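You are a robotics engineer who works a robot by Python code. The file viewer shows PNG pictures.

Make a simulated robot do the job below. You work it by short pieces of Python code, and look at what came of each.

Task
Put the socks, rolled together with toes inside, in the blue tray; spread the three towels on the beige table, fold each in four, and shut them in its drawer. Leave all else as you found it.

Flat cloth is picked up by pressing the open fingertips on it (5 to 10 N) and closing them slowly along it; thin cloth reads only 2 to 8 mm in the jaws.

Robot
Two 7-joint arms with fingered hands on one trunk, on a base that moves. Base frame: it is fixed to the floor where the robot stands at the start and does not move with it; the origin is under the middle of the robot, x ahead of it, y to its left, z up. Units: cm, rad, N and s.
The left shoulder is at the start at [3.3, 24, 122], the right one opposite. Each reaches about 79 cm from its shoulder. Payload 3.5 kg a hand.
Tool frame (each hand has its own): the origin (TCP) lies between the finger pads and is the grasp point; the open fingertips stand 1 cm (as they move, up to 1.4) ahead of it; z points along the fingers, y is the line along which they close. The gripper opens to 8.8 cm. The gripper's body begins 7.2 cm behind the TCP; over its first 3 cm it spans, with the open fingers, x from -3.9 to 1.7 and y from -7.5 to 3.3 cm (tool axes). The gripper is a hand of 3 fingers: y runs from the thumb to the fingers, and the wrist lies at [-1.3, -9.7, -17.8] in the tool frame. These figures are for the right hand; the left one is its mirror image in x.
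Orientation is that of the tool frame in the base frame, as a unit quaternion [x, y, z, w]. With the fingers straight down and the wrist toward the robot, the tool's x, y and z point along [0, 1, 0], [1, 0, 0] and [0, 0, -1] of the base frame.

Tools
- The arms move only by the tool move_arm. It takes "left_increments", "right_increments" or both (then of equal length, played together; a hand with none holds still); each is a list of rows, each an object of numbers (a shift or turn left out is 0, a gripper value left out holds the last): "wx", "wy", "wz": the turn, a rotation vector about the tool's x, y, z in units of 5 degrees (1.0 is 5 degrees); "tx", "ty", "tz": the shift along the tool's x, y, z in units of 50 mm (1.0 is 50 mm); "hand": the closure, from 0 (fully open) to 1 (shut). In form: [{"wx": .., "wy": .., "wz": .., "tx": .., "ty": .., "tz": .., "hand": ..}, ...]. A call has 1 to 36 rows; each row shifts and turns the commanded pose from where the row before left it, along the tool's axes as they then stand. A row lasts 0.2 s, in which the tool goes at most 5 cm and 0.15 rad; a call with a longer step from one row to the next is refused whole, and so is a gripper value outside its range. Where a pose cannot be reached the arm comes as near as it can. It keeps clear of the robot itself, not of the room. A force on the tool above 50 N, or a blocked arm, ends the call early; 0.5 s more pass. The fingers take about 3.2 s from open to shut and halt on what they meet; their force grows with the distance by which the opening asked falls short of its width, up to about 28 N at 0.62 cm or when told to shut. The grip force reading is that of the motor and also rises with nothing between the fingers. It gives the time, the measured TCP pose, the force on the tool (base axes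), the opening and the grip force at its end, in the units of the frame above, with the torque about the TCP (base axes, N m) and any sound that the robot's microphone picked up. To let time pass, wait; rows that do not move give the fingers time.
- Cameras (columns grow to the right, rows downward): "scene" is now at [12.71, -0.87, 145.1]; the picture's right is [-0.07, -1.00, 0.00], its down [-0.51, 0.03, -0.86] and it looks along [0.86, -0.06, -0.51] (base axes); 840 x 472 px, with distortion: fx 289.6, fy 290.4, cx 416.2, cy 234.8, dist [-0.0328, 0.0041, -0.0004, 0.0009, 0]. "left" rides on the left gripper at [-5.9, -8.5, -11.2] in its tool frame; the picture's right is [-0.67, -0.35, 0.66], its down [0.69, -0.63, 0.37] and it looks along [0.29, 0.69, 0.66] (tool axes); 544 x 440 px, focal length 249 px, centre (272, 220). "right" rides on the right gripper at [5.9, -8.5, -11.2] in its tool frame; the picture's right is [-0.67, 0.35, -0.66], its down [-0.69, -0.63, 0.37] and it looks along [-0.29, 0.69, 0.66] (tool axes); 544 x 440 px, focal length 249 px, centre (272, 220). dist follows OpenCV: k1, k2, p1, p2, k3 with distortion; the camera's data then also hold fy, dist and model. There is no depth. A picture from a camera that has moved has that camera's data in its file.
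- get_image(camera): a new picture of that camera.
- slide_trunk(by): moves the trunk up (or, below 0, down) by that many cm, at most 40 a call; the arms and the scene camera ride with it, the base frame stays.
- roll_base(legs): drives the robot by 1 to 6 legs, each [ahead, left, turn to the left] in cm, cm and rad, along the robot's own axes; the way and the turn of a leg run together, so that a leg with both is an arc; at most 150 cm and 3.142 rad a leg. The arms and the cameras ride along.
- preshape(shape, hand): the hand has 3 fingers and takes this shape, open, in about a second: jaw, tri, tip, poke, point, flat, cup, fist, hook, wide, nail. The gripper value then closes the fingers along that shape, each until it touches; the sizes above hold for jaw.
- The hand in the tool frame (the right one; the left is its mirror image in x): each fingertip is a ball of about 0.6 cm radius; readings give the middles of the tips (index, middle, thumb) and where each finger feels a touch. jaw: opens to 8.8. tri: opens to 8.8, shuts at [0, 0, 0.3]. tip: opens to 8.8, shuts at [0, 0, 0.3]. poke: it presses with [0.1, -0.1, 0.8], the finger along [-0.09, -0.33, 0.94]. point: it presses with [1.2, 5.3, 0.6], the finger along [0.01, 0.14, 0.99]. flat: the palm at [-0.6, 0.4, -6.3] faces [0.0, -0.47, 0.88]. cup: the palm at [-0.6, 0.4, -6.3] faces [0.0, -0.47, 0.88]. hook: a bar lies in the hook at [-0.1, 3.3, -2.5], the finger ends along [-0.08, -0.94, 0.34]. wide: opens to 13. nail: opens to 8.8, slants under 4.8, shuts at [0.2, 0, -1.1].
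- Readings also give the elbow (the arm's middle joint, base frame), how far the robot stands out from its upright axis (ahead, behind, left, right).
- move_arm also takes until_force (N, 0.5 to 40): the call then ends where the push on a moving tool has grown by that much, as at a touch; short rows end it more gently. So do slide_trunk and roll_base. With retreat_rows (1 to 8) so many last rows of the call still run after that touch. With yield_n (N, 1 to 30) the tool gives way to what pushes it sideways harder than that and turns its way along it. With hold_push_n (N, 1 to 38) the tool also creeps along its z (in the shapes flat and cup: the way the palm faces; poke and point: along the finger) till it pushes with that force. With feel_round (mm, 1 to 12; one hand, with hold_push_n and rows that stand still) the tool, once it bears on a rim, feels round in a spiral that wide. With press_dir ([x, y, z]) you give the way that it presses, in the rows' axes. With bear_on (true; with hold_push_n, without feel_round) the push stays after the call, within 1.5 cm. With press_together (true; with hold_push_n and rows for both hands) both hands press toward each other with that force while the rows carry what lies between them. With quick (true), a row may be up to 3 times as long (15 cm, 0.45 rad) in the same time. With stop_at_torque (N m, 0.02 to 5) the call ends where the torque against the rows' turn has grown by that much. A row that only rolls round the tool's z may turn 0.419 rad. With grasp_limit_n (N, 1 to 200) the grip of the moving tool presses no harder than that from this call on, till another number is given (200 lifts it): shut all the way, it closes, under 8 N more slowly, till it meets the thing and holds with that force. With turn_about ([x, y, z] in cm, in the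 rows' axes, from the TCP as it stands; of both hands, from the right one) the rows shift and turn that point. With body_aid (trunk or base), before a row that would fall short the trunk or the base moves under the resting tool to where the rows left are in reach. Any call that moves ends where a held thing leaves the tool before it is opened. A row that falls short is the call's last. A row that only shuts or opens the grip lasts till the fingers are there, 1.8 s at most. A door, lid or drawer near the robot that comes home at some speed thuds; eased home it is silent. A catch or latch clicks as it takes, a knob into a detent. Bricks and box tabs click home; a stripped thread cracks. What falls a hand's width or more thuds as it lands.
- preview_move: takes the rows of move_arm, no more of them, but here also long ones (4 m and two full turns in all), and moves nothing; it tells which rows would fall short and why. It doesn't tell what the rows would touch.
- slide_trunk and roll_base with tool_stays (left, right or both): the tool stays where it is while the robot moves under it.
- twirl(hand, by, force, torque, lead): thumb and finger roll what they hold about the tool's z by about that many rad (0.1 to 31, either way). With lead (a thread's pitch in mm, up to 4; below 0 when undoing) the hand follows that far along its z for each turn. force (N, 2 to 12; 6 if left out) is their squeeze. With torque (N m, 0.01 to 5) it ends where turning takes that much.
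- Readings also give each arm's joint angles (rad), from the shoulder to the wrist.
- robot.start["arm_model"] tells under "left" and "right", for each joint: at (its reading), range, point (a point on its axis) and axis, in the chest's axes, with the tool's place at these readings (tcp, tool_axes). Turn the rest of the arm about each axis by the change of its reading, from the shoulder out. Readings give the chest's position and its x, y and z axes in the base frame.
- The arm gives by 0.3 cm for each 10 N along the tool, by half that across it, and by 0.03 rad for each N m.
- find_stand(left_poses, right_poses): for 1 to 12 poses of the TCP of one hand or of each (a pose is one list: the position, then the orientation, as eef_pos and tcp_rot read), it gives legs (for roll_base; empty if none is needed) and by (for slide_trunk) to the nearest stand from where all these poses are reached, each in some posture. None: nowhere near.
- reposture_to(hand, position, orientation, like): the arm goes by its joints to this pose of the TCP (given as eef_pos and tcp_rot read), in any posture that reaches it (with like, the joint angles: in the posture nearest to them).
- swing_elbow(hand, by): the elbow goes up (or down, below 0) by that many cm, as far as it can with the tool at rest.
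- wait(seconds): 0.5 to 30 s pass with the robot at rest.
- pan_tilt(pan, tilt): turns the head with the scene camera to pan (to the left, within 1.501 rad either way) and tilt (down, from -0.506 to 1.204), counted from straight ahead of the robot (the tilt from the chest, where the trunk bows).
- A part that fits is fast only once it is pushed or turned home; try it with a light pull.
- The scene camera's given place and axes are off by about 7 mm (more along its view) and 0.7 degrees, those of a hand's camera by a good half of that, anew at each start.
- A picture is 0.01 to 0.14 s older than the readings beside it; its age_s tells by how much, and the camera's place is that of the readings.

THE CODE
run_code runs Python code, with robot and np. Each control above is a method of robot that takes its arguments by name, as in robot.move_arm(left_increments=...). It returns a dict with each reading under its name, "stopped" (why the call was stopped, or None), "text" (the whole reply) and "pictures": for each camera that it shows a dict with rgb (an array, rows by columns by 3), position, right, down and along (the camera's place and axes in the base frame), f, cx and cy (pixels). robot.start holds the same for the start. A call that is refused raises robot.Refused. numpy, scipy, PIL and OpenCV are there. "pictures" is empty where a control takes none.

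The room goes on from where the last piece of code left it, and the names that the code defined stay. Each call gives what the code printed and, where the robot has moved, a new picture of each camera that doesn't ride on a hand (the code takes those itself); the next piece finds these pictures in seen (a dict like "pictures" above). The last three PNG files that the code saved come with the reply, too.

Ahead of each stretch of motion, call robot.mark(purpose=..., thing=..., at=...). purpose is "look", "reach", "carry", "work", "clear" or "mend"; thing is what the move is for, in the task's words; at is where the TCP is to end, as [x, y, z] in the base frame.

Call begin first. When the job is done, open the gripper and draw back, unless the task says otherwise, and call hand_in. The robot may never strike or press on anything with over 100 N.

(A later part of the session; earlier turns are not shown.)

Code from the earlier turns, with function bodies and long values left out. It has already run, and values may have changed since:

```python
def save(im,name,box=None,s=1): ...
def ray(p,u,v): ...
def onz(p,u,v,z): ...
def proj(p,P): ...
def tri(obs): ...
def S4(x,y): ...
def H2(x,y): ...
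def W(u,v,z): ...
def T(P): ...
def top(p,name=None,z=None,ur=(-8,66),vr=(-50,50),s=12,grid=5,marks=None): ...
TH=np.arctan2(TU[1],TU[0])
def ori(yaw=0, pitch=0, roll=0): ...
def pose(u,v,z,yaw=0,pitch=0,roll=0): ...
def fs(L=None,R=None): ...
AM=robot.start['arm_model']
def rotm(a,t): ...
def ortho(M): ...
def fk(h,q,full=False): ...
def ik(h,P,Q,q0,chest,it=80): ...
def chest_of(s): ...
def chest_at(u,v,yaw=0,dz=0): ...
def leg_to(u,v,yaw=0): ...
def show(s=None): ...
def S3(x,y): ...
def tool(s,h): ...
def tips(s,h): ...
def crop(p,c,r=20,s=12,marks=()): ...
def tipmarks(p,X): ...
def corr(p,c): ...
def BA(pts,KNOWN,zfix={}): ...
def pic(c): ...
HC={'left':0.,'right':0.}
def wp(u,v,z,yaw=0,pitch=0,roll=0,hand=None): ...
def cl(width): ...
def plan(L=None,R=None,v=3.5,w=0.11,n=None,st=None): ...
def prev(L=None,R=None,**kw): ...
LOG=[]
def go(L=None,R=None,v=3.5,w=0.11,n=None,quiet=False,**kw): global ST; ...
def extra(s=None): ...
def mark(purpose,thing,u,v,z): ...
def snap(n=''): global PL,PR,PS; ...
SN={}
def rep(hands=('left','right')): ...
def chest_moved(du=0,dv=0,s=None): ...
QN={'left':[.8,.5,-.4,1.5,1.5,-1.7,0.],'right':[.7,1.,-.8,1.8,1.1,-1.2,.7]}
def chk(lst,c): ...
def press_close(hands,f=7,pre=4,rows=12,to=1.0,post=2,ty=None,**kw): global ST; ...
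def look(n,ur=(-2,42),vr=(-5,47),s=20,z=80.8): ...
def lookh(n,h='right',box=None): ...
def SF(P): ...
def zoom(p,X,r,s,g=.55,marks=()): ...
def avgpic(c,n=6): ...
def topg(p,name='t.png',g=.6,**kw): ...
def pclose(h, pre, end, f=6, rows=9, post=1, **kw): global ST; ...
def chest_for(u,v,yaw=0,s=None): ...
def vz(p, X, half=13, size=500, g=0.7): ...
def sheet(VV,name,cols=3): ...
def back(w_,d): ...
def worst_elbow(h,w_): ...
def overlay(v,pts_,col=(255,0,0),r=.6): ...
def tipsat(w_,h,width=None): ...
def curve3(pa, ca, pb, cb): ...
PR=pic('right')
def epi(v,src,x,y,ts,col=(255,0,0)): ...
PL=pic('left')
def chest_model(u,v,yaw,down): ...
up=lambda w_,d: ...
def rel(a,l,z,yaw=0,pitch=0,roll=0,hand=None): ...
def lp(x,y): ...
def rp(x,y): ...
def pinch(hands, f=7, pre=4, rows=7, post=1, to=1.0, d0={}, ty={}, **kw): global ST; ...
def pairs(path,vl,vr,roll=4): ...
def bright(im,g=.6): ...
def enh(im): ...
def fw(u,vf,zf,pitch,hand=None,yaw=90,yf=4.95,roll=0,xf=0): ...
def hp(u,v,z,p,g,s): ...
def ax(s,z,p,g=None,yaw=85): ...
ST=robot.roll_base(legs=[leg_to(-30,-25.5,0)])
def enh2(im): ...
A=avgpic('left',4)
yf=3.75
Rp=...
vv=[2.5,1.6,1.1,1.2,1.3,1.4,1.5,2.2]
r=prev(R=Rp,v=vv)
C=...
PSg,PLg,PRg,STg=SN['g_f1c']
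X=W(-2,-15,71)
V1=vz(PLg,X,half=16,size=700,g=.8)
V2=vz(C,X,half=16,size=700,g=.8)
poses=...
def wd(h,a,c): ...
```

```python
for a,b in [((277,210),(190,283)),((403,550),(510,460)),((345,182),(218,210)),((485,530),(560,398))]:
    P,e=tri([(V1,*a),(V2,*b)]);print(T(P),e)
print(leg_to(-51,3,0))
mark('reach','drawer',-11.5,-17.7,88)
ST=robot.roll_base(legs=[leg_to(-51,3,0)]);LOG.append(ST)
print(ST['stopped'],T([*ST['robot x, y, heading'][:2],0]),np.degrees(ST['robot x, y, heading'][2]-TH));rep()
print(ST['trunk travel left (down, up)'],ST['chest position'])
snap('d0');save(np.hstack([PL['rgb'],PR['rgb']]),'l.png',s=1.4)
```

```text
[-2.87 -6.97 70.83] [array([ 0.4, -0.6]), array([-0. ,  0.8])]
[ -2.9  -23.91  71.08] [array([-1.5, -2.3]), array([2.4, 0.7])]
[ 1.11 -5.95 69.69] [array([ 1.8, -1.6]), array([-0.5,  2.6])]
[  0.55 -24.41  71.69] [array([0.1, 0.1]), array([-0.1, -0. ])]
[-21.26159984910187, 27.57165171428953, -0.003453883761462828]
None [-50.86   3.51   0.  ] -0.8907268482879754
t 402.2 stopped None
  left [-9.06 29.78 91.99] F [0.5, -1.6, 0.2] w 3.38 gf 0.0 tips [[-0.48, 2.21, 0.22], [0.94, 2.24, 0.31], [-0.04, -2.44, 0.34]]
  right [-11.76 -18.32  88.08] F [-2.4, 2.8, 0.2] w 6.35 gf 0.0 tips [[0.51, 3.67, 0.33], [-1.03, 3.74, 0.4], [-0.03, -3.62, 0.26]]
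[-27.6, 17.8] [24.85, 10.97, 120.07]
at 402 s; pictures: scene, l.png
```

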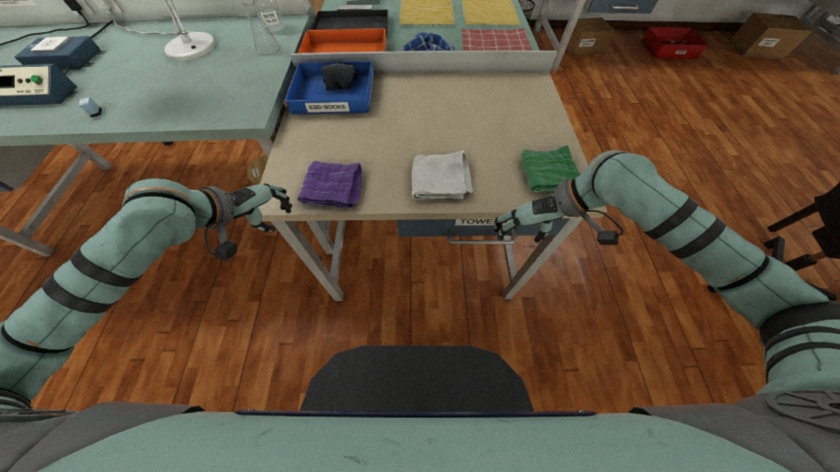

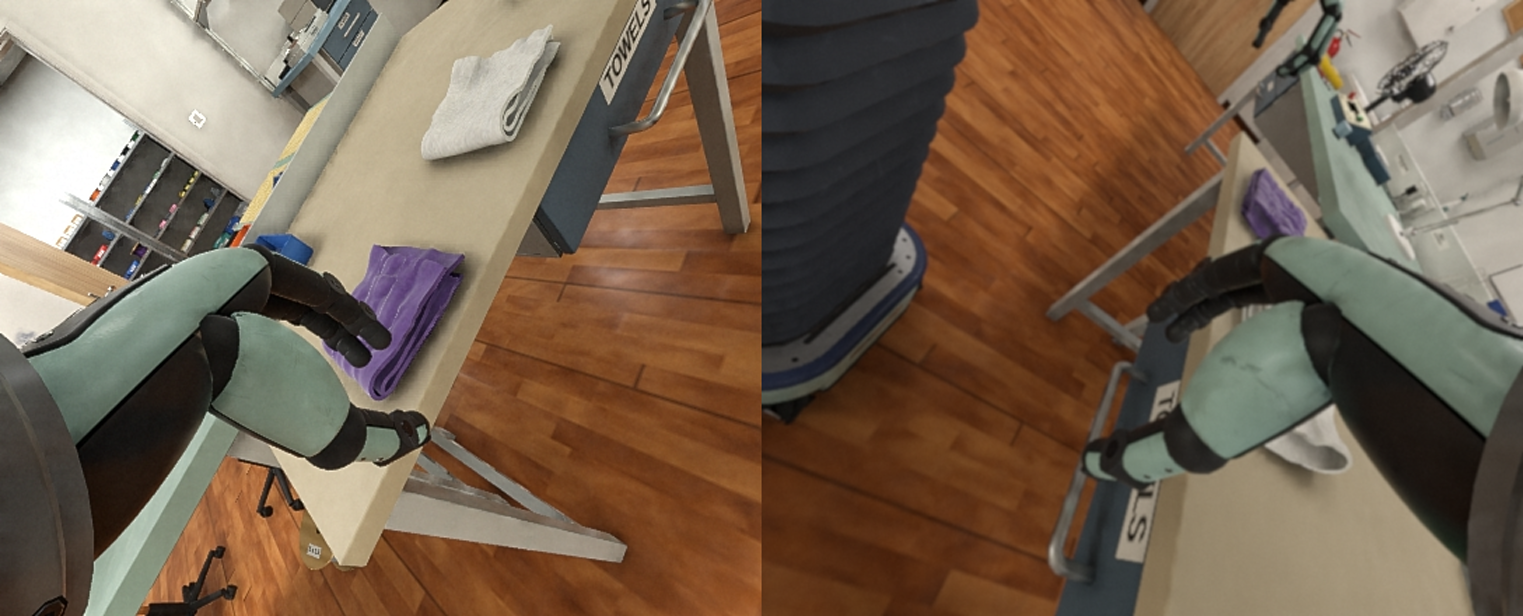

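```python
Lp=[wp(-1,20,92.5,-52,9,0,hand=cl(4.5)),wp(6.5,10,91.5,-78,10,0,hand=cl(5.0))]
Rp=[wp(-11.8,-20.5,88,40,28,10,hand=cl(5.2)),wp(-10.8,-24,87,0,62,22,hand=cl(4.0))]
r=prev(Lp,Rp,v=3.5,w=.13)
print(worst_elbow('left',Lp[-1]),worst_elbow('right',Rp[-1]))
if 'fall short' not in r['text']:
    mark('reach','drawer',-10.8,-24,87)
    go(Lp,Rp,v=3.5,w=.13)
    print(ST['left_joint angles'],ST['right_joint angles'])
```

```text
14 rows: every row is in reach
left fingertips at the last pose, as now bent (base frame): [[81.6, 0.8, 91.7], [83.0, 0.6, 91.7], [82.3, 5.3, 90.9]]
right fingertips at the last pose, as now bent (base frame): [[58.6, -25.3, 90.3], [58.7, -26.8, 90.1], [55.2, -24.9, 83.7]]
('wrist', array([  5.14,  22.64, 107.35]), 'd', np.float64(53.5), 'low elbow', array([-23.93,  25.15, 100.38])) ('wrist', array([-29.5 , -31.87,  85.95]), 'd', np.float64(39.7), 'low elbow', array([-54.61, -16.32,  91.16]))
rows 14 t 406.1 stopped None
  left [ 6.35 10.25 91.58] err 0.3 0.2 F [-1.9, -1.2, -0.8] w 4.9 gf 0.0 elb [-20.92  35.6  105.2 ]
  right [-10.91 -23.86  87.15] err 0.23 0.4 F [-1.7, 0.6, 1.9] w 3.95 gf 0.1 elb [-56.66 -22.57  91.  ]
  > left joints allow a turn about the tool's z of: [0.698, -3.142]
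  > right joints allow a turn about the tool's z of: [4.363, -6.283]
[0.951, 0.508, -0.565, 1.18, 1.861, -1.384, -0.517] [-0.293, 0.042, 0.234, 1.848, 2.309, -0.771, -1.553]
at 406 s; pictures: scene
```

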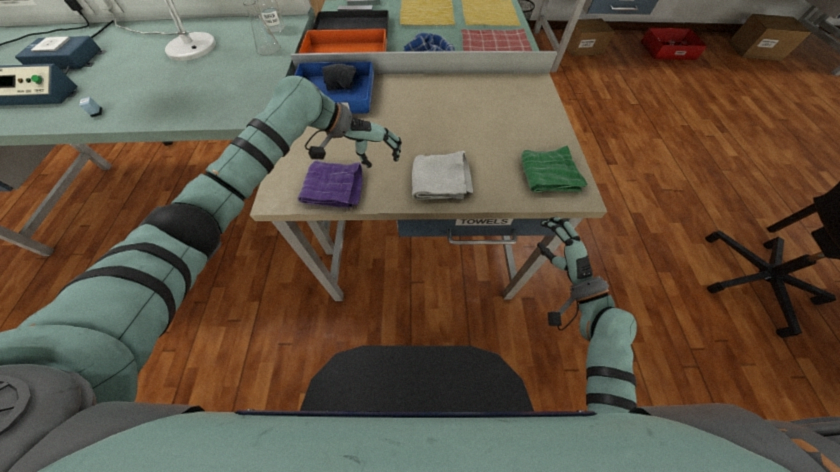

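```python
mark('reach','drawer',-10.8,-24,75)
ST=robot.slide_trunk(by=-12,tool_stays='left');LOG.append(ST)
rep();print(ST['right_joint angles'],T(ST['left_elbow']),T(ST['right_elbow']),T(ST['chest position']))
snap('d1');C=avgpic('scene',6)
save(np.hstack([PL['rgb'],PR['rgb']]),'l.png',s=1.4)
X=W(-2,-15,71)
V1=vz(PR,X,half=14,size=700,g=.8);V2=vz(C,X,half=14,size=700,g=.8)
sheet([V1,V2],'h.png',cols=2)
Rp=[wp(-6.5,-21.8,72.6,0,62,22),wp(-2.3,-20,70.4,0,62,22),wp(-27,-20,70.4,0,62,22)]
r=prev(R=Rp,v=2.5)
```

```text
t 408.4 stopped None
  left [ 6.33 10.28 91.65] F [-0.4, -1.2, -0.9] w 4.9 gf 0.0 tips [[-0.56, 2.99, 0.31], [0.89, 3.01, 0.24], [0.05, -3.07, 0.29]]
  right [-10.85 -23.85  75.23] F [-3.6, 3.3, 3.9] w 3.95 gf 0.2 tips [[0.5, 2.59, 0.31], [-0.94, 2.6, 0.28], [0.02, -2.69, 0.34]]
[-0.25, -0.106, 0.372, 1.988, 2.232, -0.939, -1.403] [-15.77  39.89  96.6 ] [-55.04 -18.61  78.7 ] [-46.68   3.09 107.4 ]
18 rows: every row is in reach
right fingertips at the last pose, as now bent (base frame): [[43.4, -17.3, 72.6], [43.5, -18.7, 72.3], [41.1, -17.1, 67.8]]
at 408 s; pictures: scene, l.png, h.png
```

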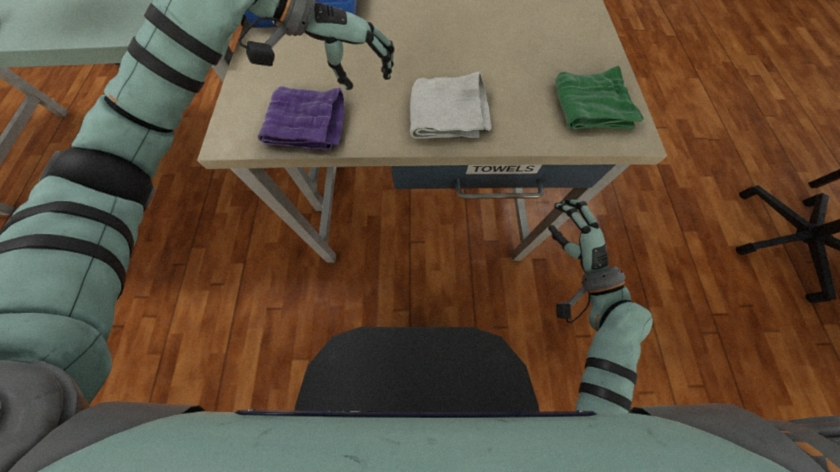

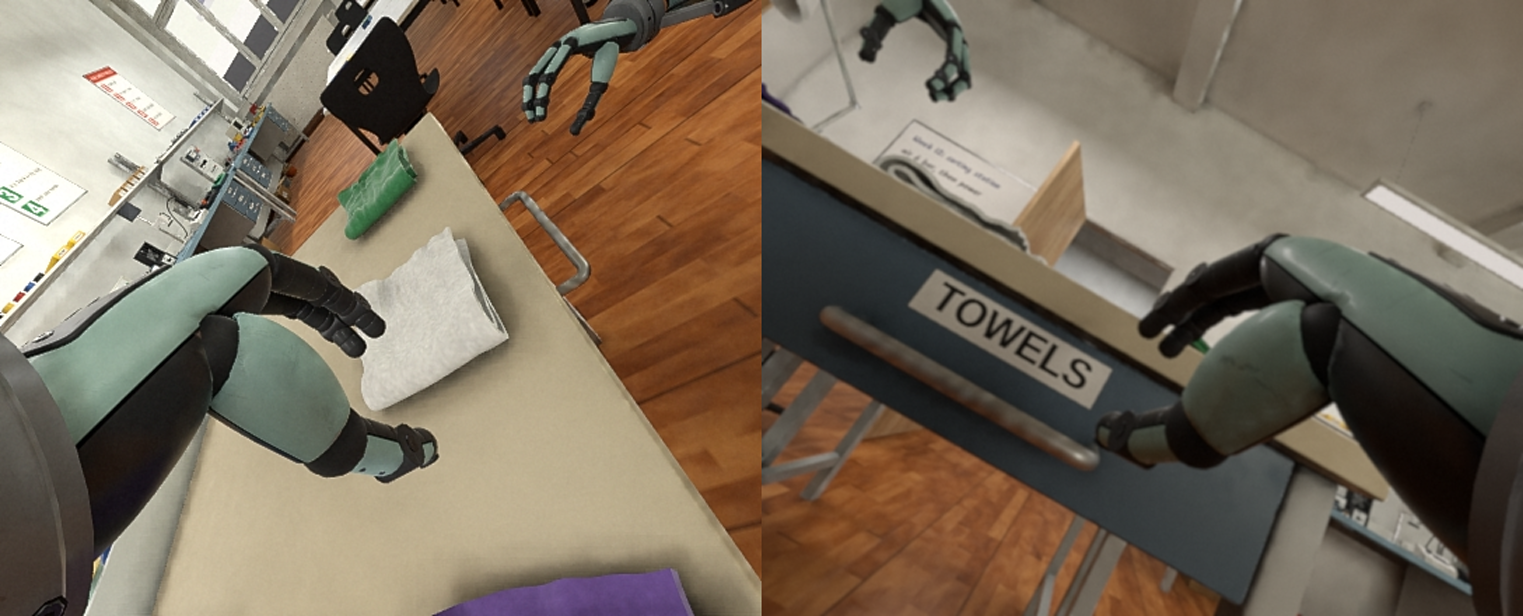

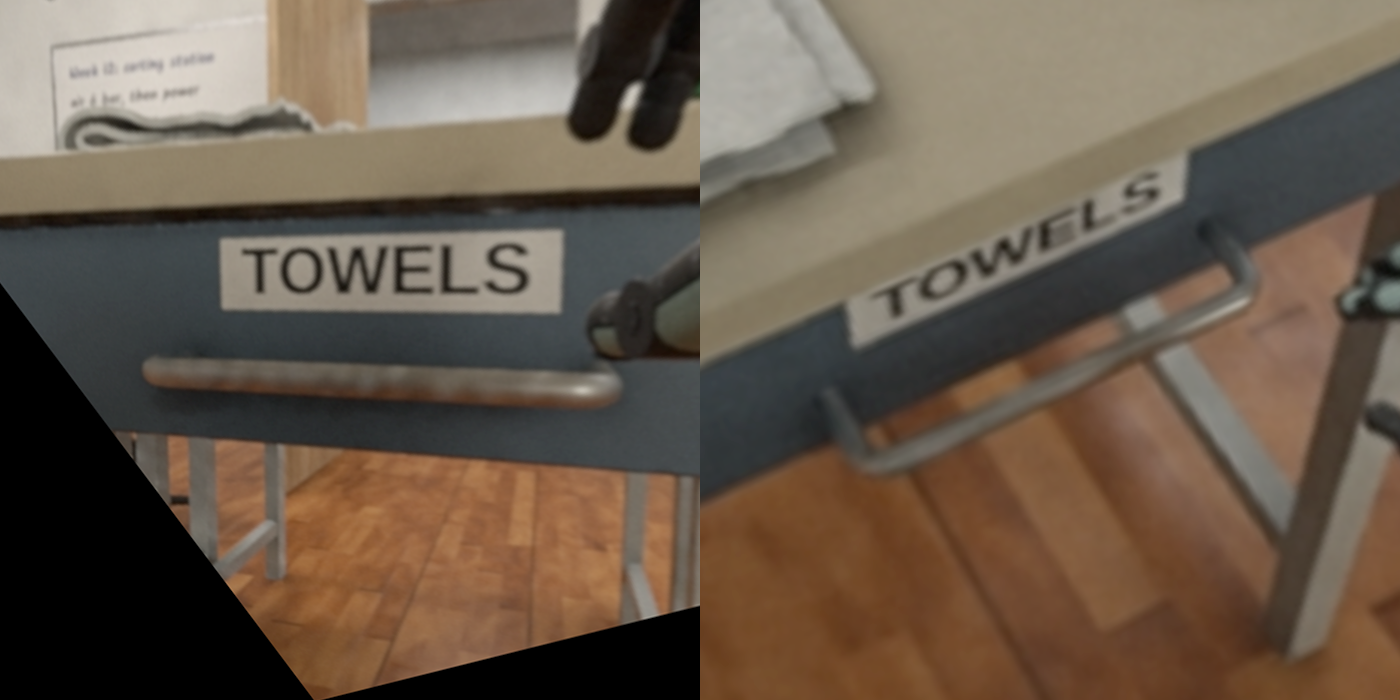

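```python
for a,b,c in [((158,370),(175,462),lp(586,270)),((600,388),(543,297),lp(520,196))]:
    P,e=tri([(V1,*a),(V2,*b),(PL,*c)]);print(T(P),e)
def onu(p,x,y,u):
    r=ray(p,x,y);o=np.array(p['position']);t0=T(o);t1=T(o+r*10);k=(u-t0[0])/(t1[0]-t0[0]);return np.round(t0+k*(t1-t0),2)
print('bar',onu(V1,450,364,-2.9),onu(V1,450,403,-2.9),'front top',onu(V1,450,212,.7),'bottom',onu(V1,450,458,.7),'table underside',onu(V1,450,196,0),'top',onu(V1,450,124,0))
for px in [(355,327),(420,327),(478,329),(508,342),(533,385)]:
    print(px,T(onz(C,*px,76)),T(onz(C,*px,70.5)),T(onz(C,*px,66)))
print(T(C['position']))
```

```text
[-2.92 -6.81 70.1 ] [array([ 0.9, -2.9]), array([2.3, 3.9]), array([-0.6,  0.8])]
[ -2.86 -24.05  69.86] [array([-8.3,  4.2]), array([ 5. , -5.8]), array([ 0.3, -0.2])]
bar [ -2.9  -19.14  70.67] [ -2.9  -19.16  69.22] front top [  0.7  -18.54  76.59] bottom [  0.7  -18.71  66.14] table underside [  0.   -18.63  77.14] top [  0.   -18.59  79.96]
(355, 327) [-30.02  12.82  76.  ] [-29.65  13.96  70.5 ] [-29.35  14.9   66.  ]
(420, 327) [-30.13   2.29  76.  ] [-29.78   2.25  70.5 ] [-29.49   2.21  66.  ]
(478, 329) [-30.58  -7.05  76.  ] [-30.28  -8.14  70.5 ] [-30.03  -9.04  66.  ]
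(508, 342) [-32.64 -11.65  76.  ] [-32.57 -13.26  70.5 ] [-32.51 -14.58  66.  ]
(533, 385) [-38.89 -14.72  76.  ] [-39.52 -16.67  70.5 ] [-40.03 -18.28  66.  ]
[-33.29   2.66 124.82]
at 408 s; pictures: none, as the robot has not moved
```

```python
Hw=wp(-2.25,-19.5,69.6,0,62,22)
Rp=[back(Hw,4.5),(Hw[0],Hw[1],cl(3.4))]
r=prev(R=Rp,v=[2.2,1.3])
if 'fall short' not in r['text']:
    mark('reach','drawer',-2.25,-19.5,69.6)
    go(R=Rp,v=[2.2,1.3])
    if not ST['stopped']:
        snap('d2');save(np.hstack([PL['rgb'],PR['rgb']]),'l.png',s=1.4)
        print([T(x) for x in tips(ST,'right')],ST['right_joint angles'])
```

```text
7 rows: every row is in reach
right fingertips at the last pose, as now bent (base frame): [[67.5, -23.2, 71.8], [67.6, -24.6, 71.6], [65.1, -23.1, 67.0]]
rows 7 t 410.0 stopped None
  right [ -2.26 -19.49  69.56] err 0.04 0.4 F [-1.0, 0.4, 2.8] w 3.42 gf 0.0 elb [-47.9 -20.5  76.7]
  > right joints allow a turn about the tool's z of: [1.396, -6.283]
[array([ -1.09, -18.89,  71.58]), array([ -0.66, -20.2 ,  71.27]), array([ -3.16, -19.36,  67.49])] [-0.007, -0.035, 0.225, 1.628, 2.377, -0.775, -1.77]
at 410 s; pictures: scene, l.png
```

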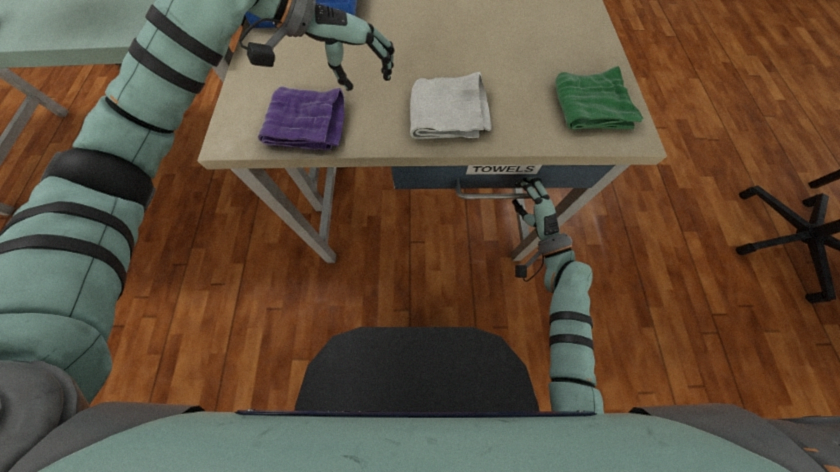

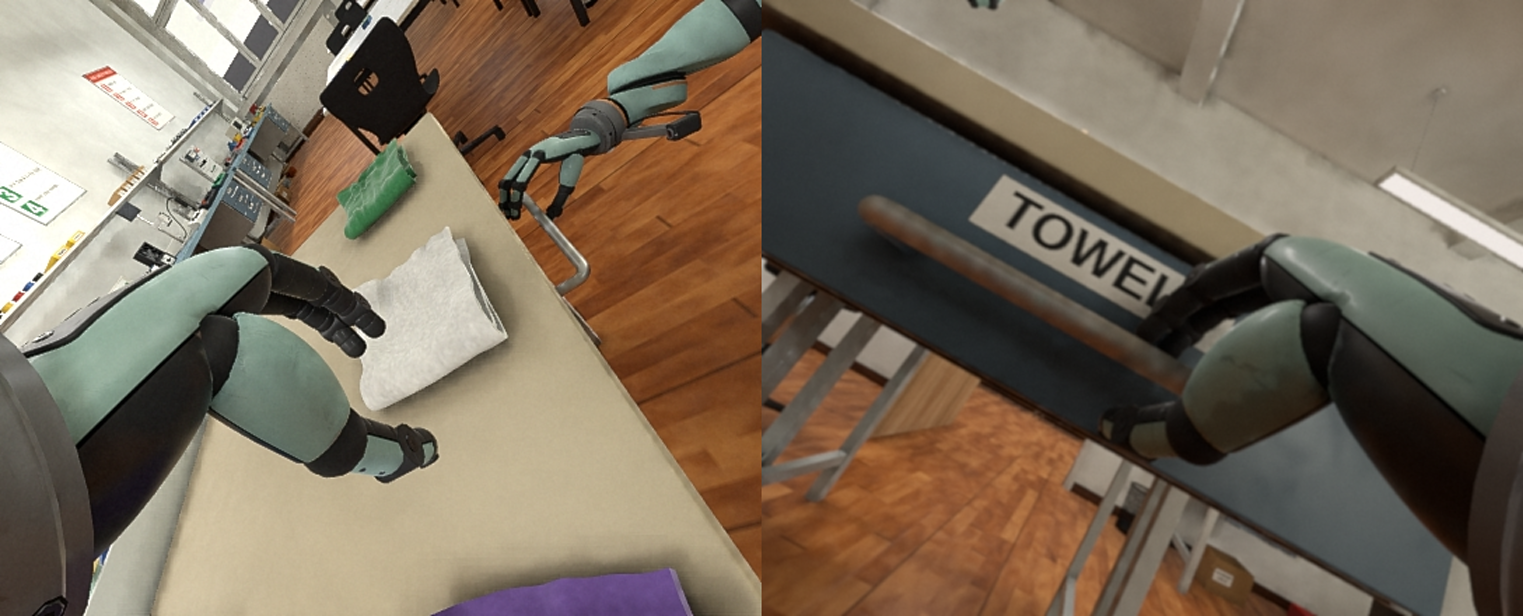

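```python
mark('work','drawer',-25.7,-19.5,69.6)
ST=robot.move_arm(right_increments=[dict(hand=1.0)]);LOG.append(ST);HC['right']=1.0
rep(['right']);print([T(x) for x in tips(ST,'right')])
if ST['right_width']>.2:
    p0=T(ST['right_eef_pos']);Q=tool(ST,'right')[1]
    Rp=[(W(p0[0]-2,p0[1],p0[2]),Q,None),(W(p0[0]-20.5,p0[1],p0[2]),Q,None),(W(p0[0]-23.3,p0[1],p0[2]),Q,None)]
    r=prev(R=Rp,v=[.7,1.7,.9])
    if 'fall short' not in r['text']:
        go(R=Rp,v=[.7,1.7,.9],yield_n=8)
        print(ST['text'][:600])
        snap('d3');save(np.hstack([PL['rgb'],PR['rgb']]),'l.png',s=1.4)
```

```text
t 411.9 stopped None
  right [ -2.15 -19.44  69.65] F [4.2, -0.5, 6.4] w 0.0 gf 28.3 tips [[0.6, 0.5, 0.37], [-1.08, -0.22, -0.06], [0.0, -0.6, 0.15]]
  > right_touch: [[0.59, 0.53, -0.52], -, [-0.02, -0.57, -0.74]]
  > right joints allow a turn about the tool's z of: [1.396, -6.283]
[array([ -1.81, -18.75,  70.04]), array([ -1.94, -20.46,  69.28]), array([ -2.3 , -19.38,  69.06])]
at 412 s; pictures: scene
```

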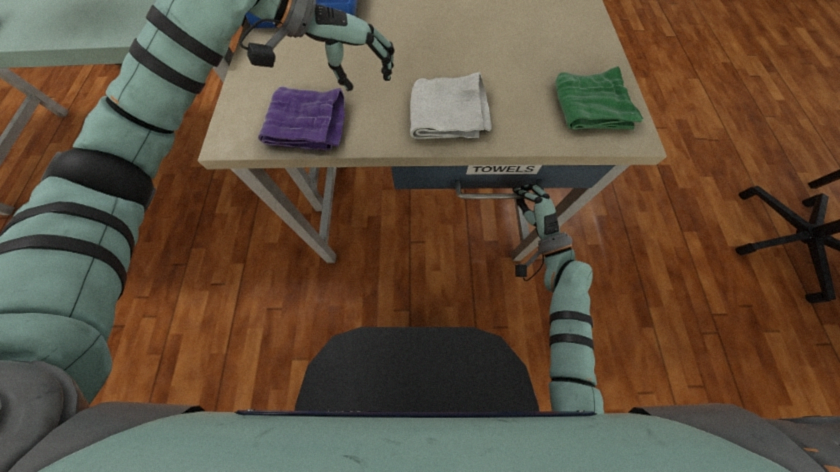

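```python
p0=T(ST['right_eef_pos']);Q=tool(ST,'right')[1]
Rp=[(W(p0[0]-2,p0[1],p0[2]),Q,None),(W(p0[0]-20.5,p0[1],p0[2]),Q,None),(W(p0[0]-23.6,p0[1],p0[2]),Q,None)]
r=prev(R=Rp,v=[.7,1.7,.9])
if 'fall short' not in r['text']:
    mark('work','drawer',p0[0]-23.6,p0[1],p0[2])
    go(R=Rp,v=[.7,1.7,.9],yield_n=10)
    rep(['right'])
    snap('d3');save(np.hstack([PL['rgb'],PR['rgb']]),'l.png',s=1.4)
```

```text
18 rows: every row is in reach
right fingertips at the last pose, as now bent (base frame): [[43.8, -16.8, 69.9], [43.3, -18.3, 69.2], [43.2, -17.2, 68.9]]
rows 18 t 415.9 stopped None
  right [-25.33 -19.43  69.41] err 0.48 0.2 F [10.7, -2.8, 4.2] w 0.0 gf 28.1 elb [-64.89 -16.3   85.4 ]
  > right_touch: [[0.66, 0.61, -0.5], [-0.69, 0.56, -0.94], [0.2, -0.44, -0.56]]
  > right joints allow a turn about the tool's z of: [0.0, -2.967]
t 415.9 stopped None
  right [-25.33 -19.43  69.41] F [10.7, -2.8, 4.2] w 0.0 gf 28.1 tips [[0.6, 0.5, 0.37], [-0.85, -0.3, 0.0], [0.0, -0.46, 0.11]]
  > right_touch: [[0.66, 0.61, -0.5], [-0.69, 0.56, -0.94], [0.2, -0.44, -0.56]]
  > right joints allow a turn about the tool's z of: [0.0, -2.967]
at 416 s; pictures: scene, l.png
```

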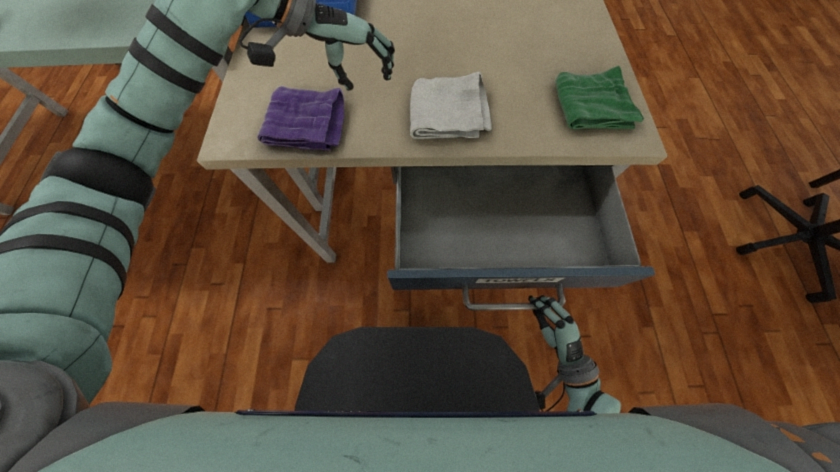

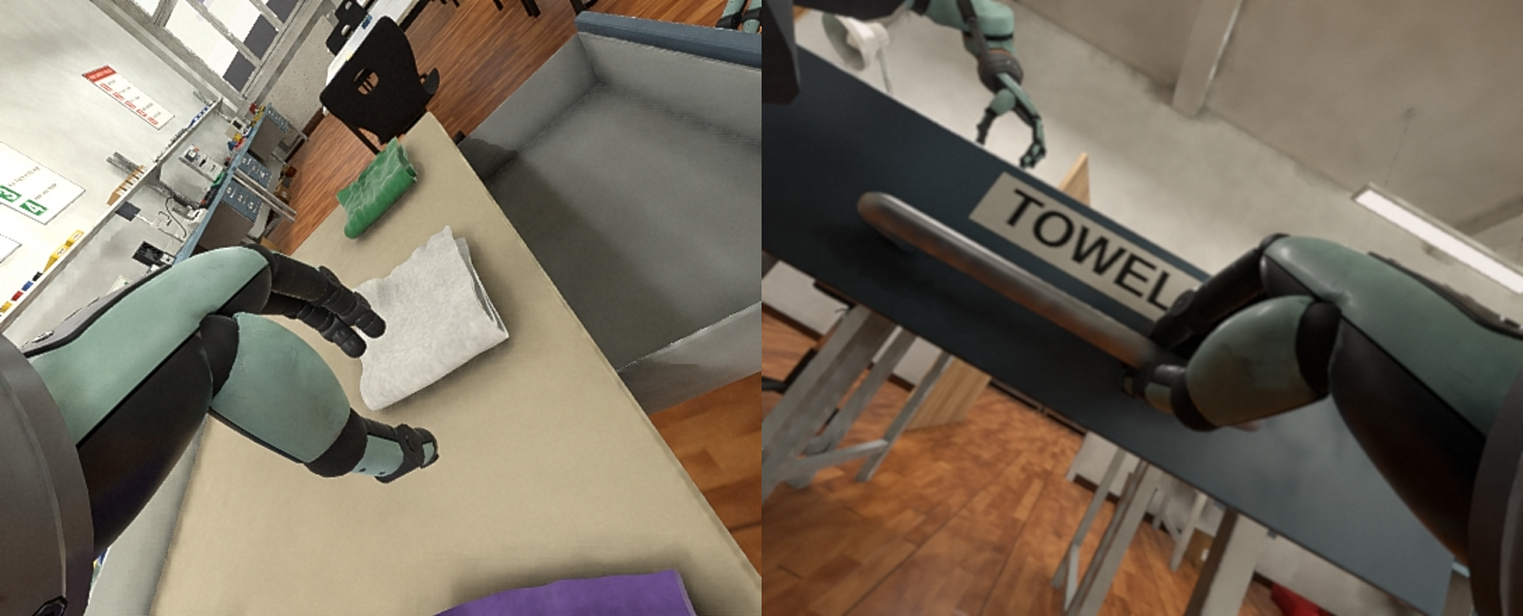

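```python
C=avgpic('scene',8);A=avgpic('left',4)
save(bright(C['rgb'][150:320,370:670],.7),'s.png',s=4.5)
save(bright(A['rgb'][0:320,290:544],.7),'l.png',s=3)
save(np.hstack([bright(top(C,z=75.5,ur=(-30,4),vr=(-42,12),s=14,grid=2),.8),bright(top(A,z=75.5,ur=(-30,4),vr=(-42,12),s=14,grid=2),.8)]),'t.png')
```

```text
at 416 s; pictures: s.png, l.png, t.png
```

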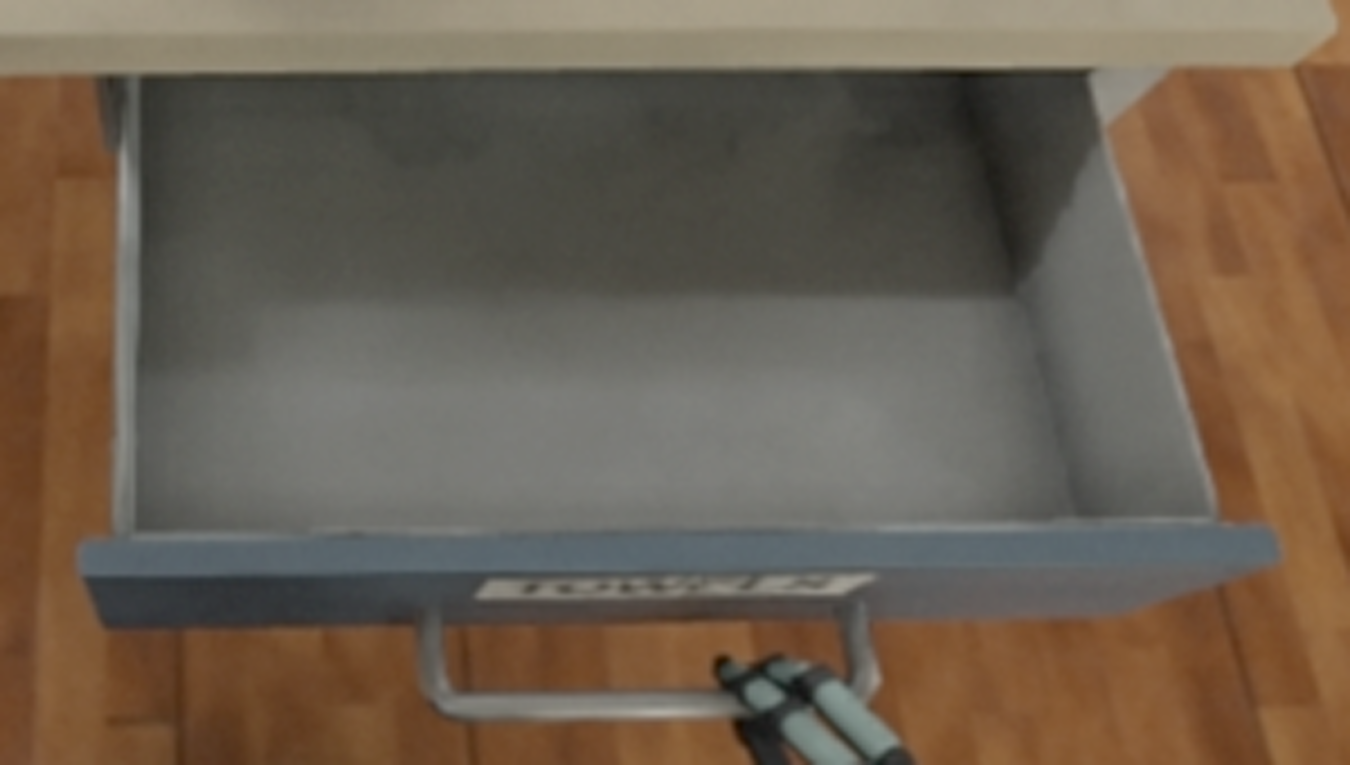

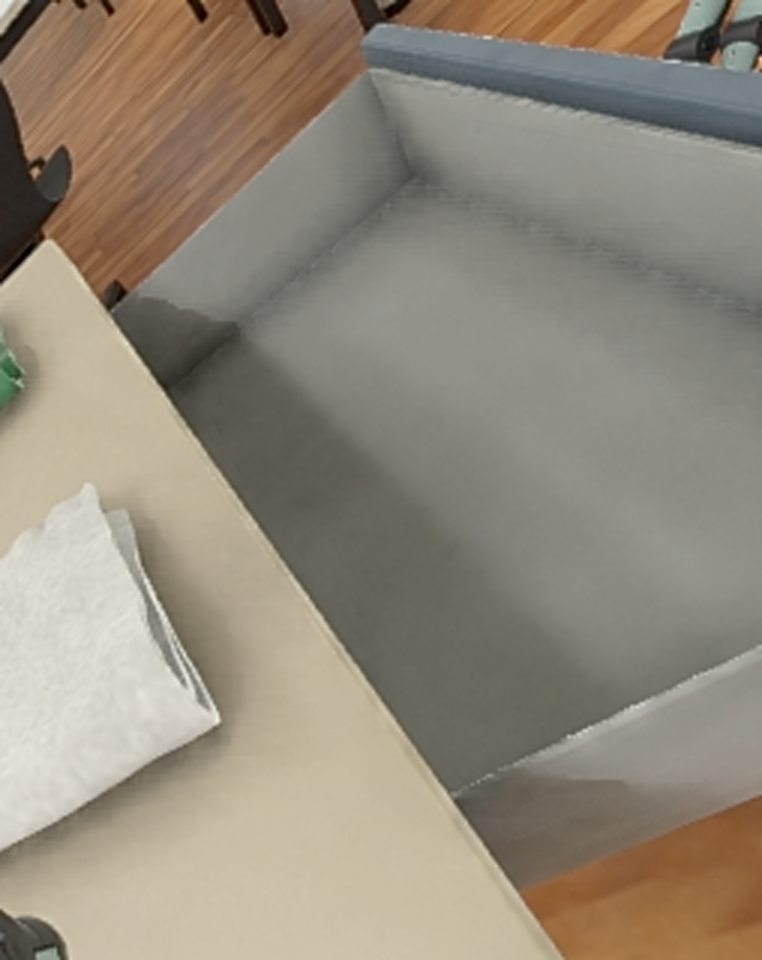

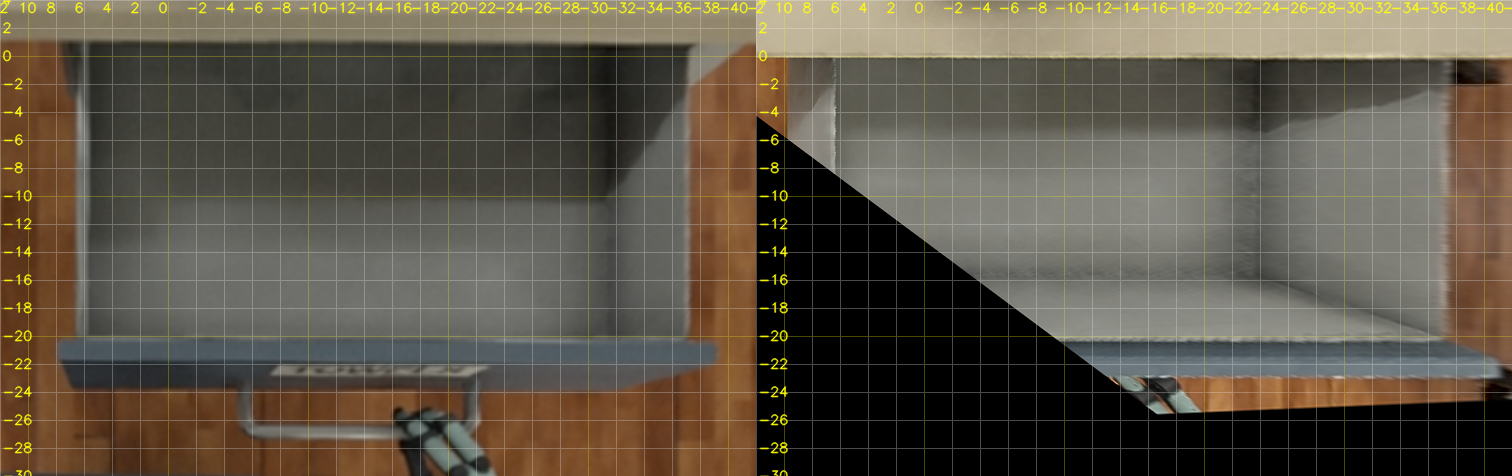

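```python
pa=lambda x,y:(290+x/3,y/3);pc=lambda x,y:(370+x/4.5,150+y/4.5)
P,e=tri([(A,*pa(240,325)),(C,*pc(1015,293))]);print('floor shadow corner',T(P),e)
P,e=tri([(A,*pa(370,70)),(C,*pc(1213,518))]);print('top corner',T(P),e)
print('floor corner',onu(A,*pa(415,176),-20.2))
save(np.hstack([top(C,z=81.5,ur=(-2,24),vr=(-44,36),s=17,grid=2)]),'t.png')
save(top(A,z=81.5,ur=(-2,24),vr=(-14,10),s=25,grid=2),'h.png')
print(T(A['position']))
p0,Q=tool(ST,'right');Hn=(p0,Q,None)
Rp=[(p0+W(.3,0,0)-W(0,0,0),Q,cl(3.2)),(back(Hn,3.2)[0],Q,cl(3.4)),wp(-27,-26,78,12,48,20),wp(-17,-31,88.5,42,20,10),wp(0,-31,90,70,-3,0),wp(10,-29,88,80,-12,0)]
Lp=[(None,None,None),(None,None,None),(None,None,None),wp(8,7,90.5,-82,12,0,hand=cl(4)),wp(10,3.6,87.5,-86,15,0,hand=cl(3.4)),wp(10.4,2.9,84.6,-88,17,0)]
r=prev(Lp,Rp,v=[1,1.6,3,3.5,3.5,3],w=.13)
```

```text
floor shadow corner [ -6.7  -36.75  67.61] [array([0.3, 0. ]), array([ 0.2, -0.2])]
top corner [-20.24 -37.03  75.32] [array([-0.3,  0. ]), array([-0.2,  0.3])]
floor corner [-20.2  -37.25  67.24]
[ -1.7   19.12 101.08]
25 rows: right hand would fall short: row 23, 24 (row 23: joint 1, 5 at its end (1 is at the shoulder); short by 3.2 cm and 0.07 rad; another posture of the arm reaches the last pose; with body_aid the robot looks for a place from which the rows are in reach)
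left fingertips at the last pose, as now bent (base frame): [[82.9, -7.9, 85.3], [84.3, -8.2, 85.3], [84.7, -2.3, 83.5]]
right fingertips at the last pose, as now bent (base frame): [[74.6, -34.9, 87.8], [75.5, -36.1, 88.4], [74.7, -35.9, 88.3]]
at 416 s; pictures: scene, t.png, h.png
```

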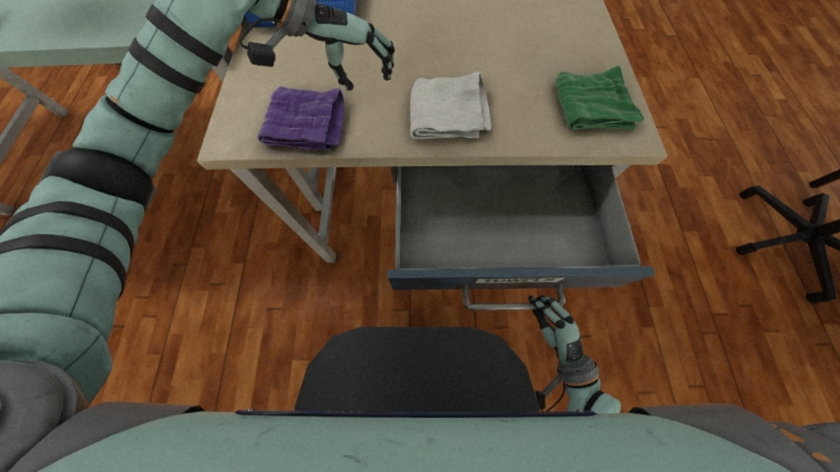

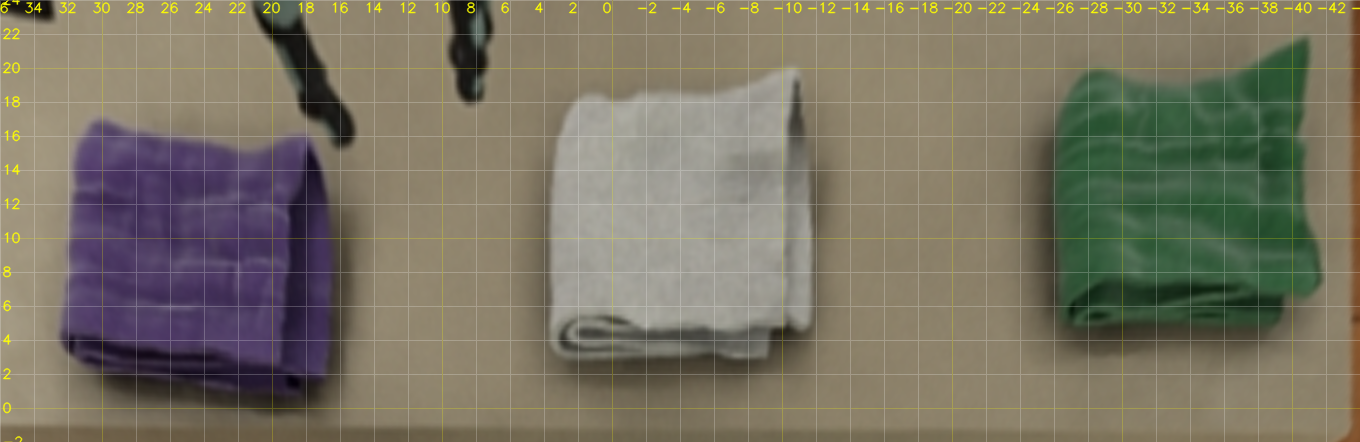

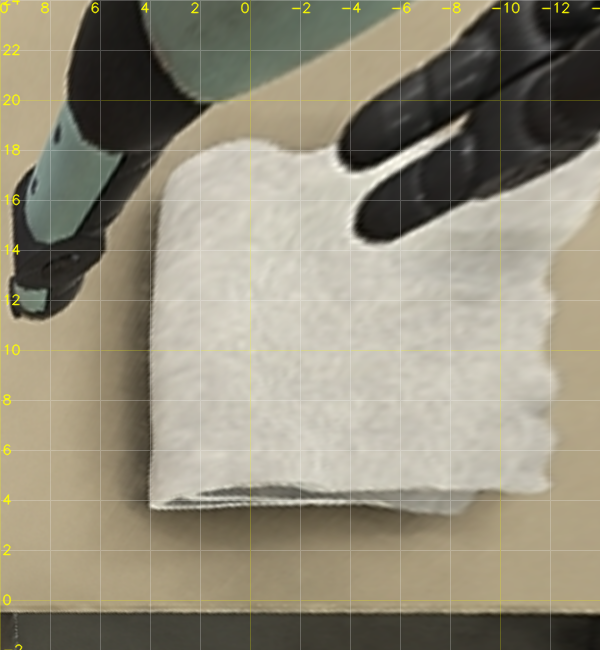

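```python
print(ST['right_joint angles'])
base=[(p0+W(.3,0,0)-W(0,0,0),Q,cl(3.2)),(back(Hn,3.2)[0],Q,cl(3.4))]
cands={
'a':[wp(-26,-25,79,0,52,20),wp(-12,-27,87,5,35,12),wp(2,-29,90,35,12,4),wp(10,-29,88,78,-12,0)],
'b':[wp(-26.5,-24,78,0,55,20),wp(-16,-26,85,0,45,15),wp(-2,-28,89.5,25,22,8),wp(10,-29,88,78,-12,0)],
'c':[wp(-26,-25,79,5,45,22),wp(-12,-27,86,25,20,15),wp(2,-29,89,55,0,8),wp(10,-29,88,78,-12,0)],
'd':[wp(-26,-25,79,0,60,22),wp(-10,-25,88,0,55,22),wp(4,-28,90,35,25,14),wp(10,-29,88,78,-12,0)],
}
for k,c in cands.items():
    print(k,end=' ');out,tr=plan(R=base+c,v=[1,1.6,3,3.5,3.5,3],w=.13)
    r=robot.preview_move(**out);print(len(out['right_increments']),r['text'].split('\n')[0])
    q=ST['right_joint angles'];Pi,Qi,_=tr['right']
    for i in range(0,len(Pi)):
        q,e,er,p_=ik('right',Pi[i],Qi[i],q,chest_of(ST))
        if i%4==0 or i==len(Pi)-1: print('   ',i,np.round(q,2),round(e,1),T(p_[3]))
```

```text
[-0.661, -0.119, 0.169, 1.878, 2.728, -1.216, -1.845]
a 30 right hand would fall short: row 15, 16, 17, 18, 19 (row 15: joint 4 at its end (1 is at the shoulder); short by 3.1 cm and 0.052 rad; another posture of the arm reaches the last pose; with body_aid the robot looks for a place from which the rows are in reach)
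    0 [-0.65 -0.11  0.17  1.87  2.73 -1.22 -1.84] 0.0 [-64.45 -16.33  85.32]
    4 [-0.65 -0.11  0.17  1.87  2.73 -1.21 -1.84] 0.0 [-64.31 -16.38  85.19]
    8 [-0.7  -0.11  0.18  1.89  2.77 -1.25 -1.83] 0.0 [-65.46 -16.4   86.3 ]
    12 [-0.85  0.07  0.25  2.29  2.56 -0.85 -1.58] 0.0 [-69.39 -20.69  90.66]
    16 [-1.1   1.95  0.23  2.46  1.56  1.26 -0.8 ] 1.7 [-39.15 -49.48 114.74]
    20 [-1.1   1.93  0.89  2.16  2.81  0.17 -1.09] 0.6 [-38.57 -49.09 115.84]
    24 [-1.1   2.31  1.03  1.55  2.81 -0.66 -0.75] 0.1 [-28.15 -44.13 117.39]
    28 [-1.1   2.52  1.06  1.29  2.81 -1.05 -0.86] 3.2 [-23.37 -39.94 117.48]
    30 [-1.1   2.52  1.06  1.3   2.81 -1.11 -0.98] 4.6 [-23.38 -39.94 117.47]
b 29 right hand would fall short: row 15, 16, 17, 18, 19 (row 15: joint 4 at its end (1 is at the shoulder); short by 3.8 cm and 0.052 rad; another posture of the arm reaches the last pose; with body_aid the robot looks for a place from which the rows are in reach)
    0 [-0.65 -0.11  0.17  1.87  2.73 -1.22 -1.84] 0.0 [-64.45 -16.33  85.32]
    4 [-0.65 -0.11  0.17  1.87  2.73 -1.21 -1.84] 0.0 [-64.31 -16.38  85.18]
    8 [-0.71 -0.1   0.18  1.89  2.78 -1.26 -1.83] 0.0 [-65.67 -16.42  86.51]
    12 [-0.85  0.05  0.23  2.32  2.54 -0.83 -1.59] 0.0 [-69.34 -20.13  90.59]
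    16 [-0.63  1.5  -0.    2.46  1.78  0.75 -0.89] 1.7 [-48.95 -50.54 106.48]
    20 [-1.06  2.01  0.91  2.02  2.7  -0.07 -0.84] 0.0 [-36.25 -48.34 116.44]
    24 [-1.1   2.36  1.04  1.5   2.81 -0.72 -0.74] 1.1 [-26.79 -43.1  117.46]
    28 [-1.1   2.52  1.06  1.3   2.81 -1.09 -0.95] 4.3 [-23.38 -39.94 117.47]
    29 [-1.1   2.52  1.06  1.3   2.81 -1.11 -0.98] 4.6 [-23.38 -39.94 117.47]
c 25 right hand would fall short: row 21, 22, 23, 24 (row 21: joint 1, 5 at its end (1 is at the shoulder); short by 1.6 cm and 0.07 rad; another posture of the arm reaches the last pose; with body_aid the robot looks for a place from which the rows are in reach)
    0 [-0.65 -0.11  0.17  1.87  2.73 -1.22 -1.84] 0.0 [-64.45 -16.33  85.32]
    4 [-0.65 -0.11  0.17  1.87  2.73 -1.21 -1.84] 0.0 [-64.3  -16.38  85.18]
    8 [-0.72 -0.1   0.18  1.9   2.79 -1.27 -1.82] 0.0 [-66.02 -16.49  86.86]
    12 [-0.86  0.41  0.27  2.41  2.38 -0.6  -1.29] 0.0 [-69.3  -30.58  93.74]
    16 [-0.98  1.73  0.69  2.28  2.81 -0.08 -1.09] 0.0 [-44.18 -50.2  113.76]
    20 [-1.1   2.25  1.04  1.63  2.81 -0.82 -0.69] 0.7 [-29.64 -45.12 117.33]
    24 [-1.1   2.52  1.06  1.3   2.81 -1.11 -0.93] 4.1 [-23.38 -39.94 117.47]
    25 [-1.1   2.52  1.06  1.3   2.81 -1.11 -0.98] 4.6 [-23.38 -39.94 117.47]
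d 35 every row is in reach
    0 [-0.65 -0.11  0.17  1.87  2.73 -1.22 -1.84] 0.0 [-64.45 -16.33  85.32]
    4 [-0.65 -0.11  0.17  1.87  2.73 -1.21 -1.84] 0.0 [-64.31 -16.38  85.19]
    8 [-0.67 -0.11  0.17  1.88  2.75 -1.23 -1.84] 0.0 [-64.87 -16.37  85.71]
    12 [-0.78 -0.    0.25  2.11  2.76 -1.11 -1.7 ] 0.0 [-67.81 -19.07  88.56]
    16 [-0.68  0.23  0.26  2.41  2.44 -0.58 -1.47] 0.0 [-66.22 -26.44  87.46]
    20 [-0.32  0.98  0.06  2.39  2.22  0.23 -1.26] 0.0 [-52.23 -45.73  92.1 ]
    24 [ 0.31  1.56 -0.31  1.95  2.66 -0.27 -0.88] 0.0 [-37.3  -50.57 105.24]
    28 [ 1.02  1.46 -0.82  1.56  2.51 -0.93 -0.5 ] 0.0 [-28.29 -47.91 106.51]
    32 [ 1.33  1.22 -0.97  1.22  2.45 -1.47 -0.5 ] 0.0 [-20.86 -43.08 106.44]
    35 [ 1.43  1.11 -1.04  1.12  2.4  -1.67 -0.59] 0.0 [-18.15 -40.41 106.71]
at 416 s; pictures: scene
```

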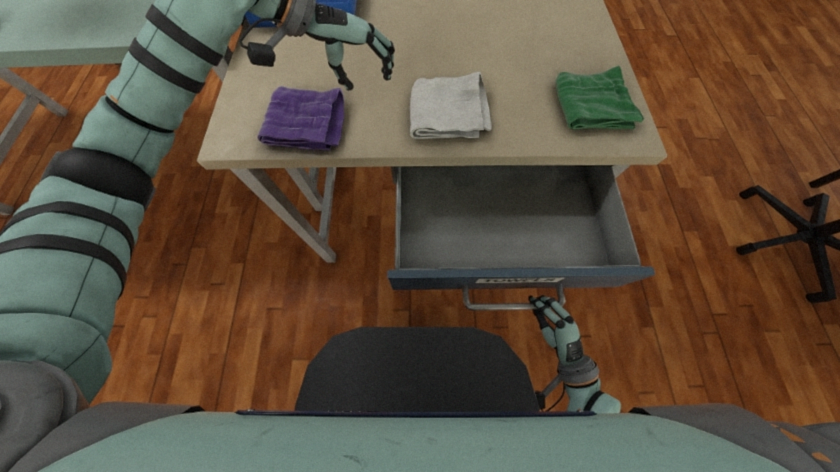

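```python
Rp=base+[wp(-26.3,-24,79.5,0,60,22),wp(-10,-25,88,0,55,22),wp(4,-28,90,35,25,14),wp(10.5,-28.6,88,78,-12,0)]
Lp=[(None,None,None),(None,None,None),(None,None,None),wp(8,7,90.5,-82,12,0,hand=cl(4)),wp(10.2,3.4,87,-87,16,0,hand=cl(3.4)),wp(10.6,2.8,83.6,-88,17,0)]
vv=[1,1.6,3,3.5,3.5,3]
r=prev(Lp,Rp,v=vv,w=.135)
if 'fall short' not in r['text']:
    mark('reach','white towel',10.6,2.8,83.6)
    go(Lp,Rp,v=vv,w=.135)
    print(ST['left_joint angles'],ST['right_joint angles'])
    snap('d4');save(np.hstack([PL['rgb'],PR['rgb']]),'l.png',s=1.4)
    tl=[T(x) for x in tips(ST,'left')];tr_=[T(x) for x in tips(ST,'right')];print(tl,tr_)
    save(np.hstack([top(PL,z=81.5,ur=(0,22),vr=(-12,10),s=28,grid=2,marks=tl),top(PR,z=81.8,ur=(0,22),vr=(-42,-20),s=28,grid=2,marks=tr_)]),'h.png')
```

```text
36 rows: every row is in reach
left fingertips at the last pose, as now bent (base frame): [[83.1, -8.0, 84.3], [84.4, -8.4, 84.3], [84.9, -2.5, 82.5]]
right fingertips at the last pose, as now bent (base frame): [[75.2, -34.7, 87.8], [76.1, -35.9, 88.4], [75.3, -35.6, 88.3]]
rows 36 t 425.6 stopped None
  left [10.47  2.72 83.7 ] err 0.18 0.1 F [-1.9, -1.5, -1.2] w 3.23 gf 0.1 elb [-14.13  30.81  93.6 ]
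  right [  9.88 -28.48  88.27] err 0.69 0.4 F [0.9, 1.0, 0.3] w 3.34 gf 0.0 elb [-18.54 -40.53 105.71]
  > left joints allow a turn about the tool's z of: [0.524, -2.967]
  > right joints allow a turn about the tool's z of: [2.618, -0.698]
[1.21, 0.414, -0.494, 1.091, 1.983, -1.492, -0.572] [1.377, 1.089, -0.908, 1.154, 2.339, -1.738, -0.515]
[array([10.04,  0.43, 84.03]), array([11.43,  0.47, 84.  ]), array([10.43,  4.95, 82.74])] [array([  9.91, -26.24,  87.51]), array([ 11.16, -26.54,  87.39]), array([  9.43, -30.7 ,  88.54])]
at 426 s; pictures: scene, l.png, h.png
```

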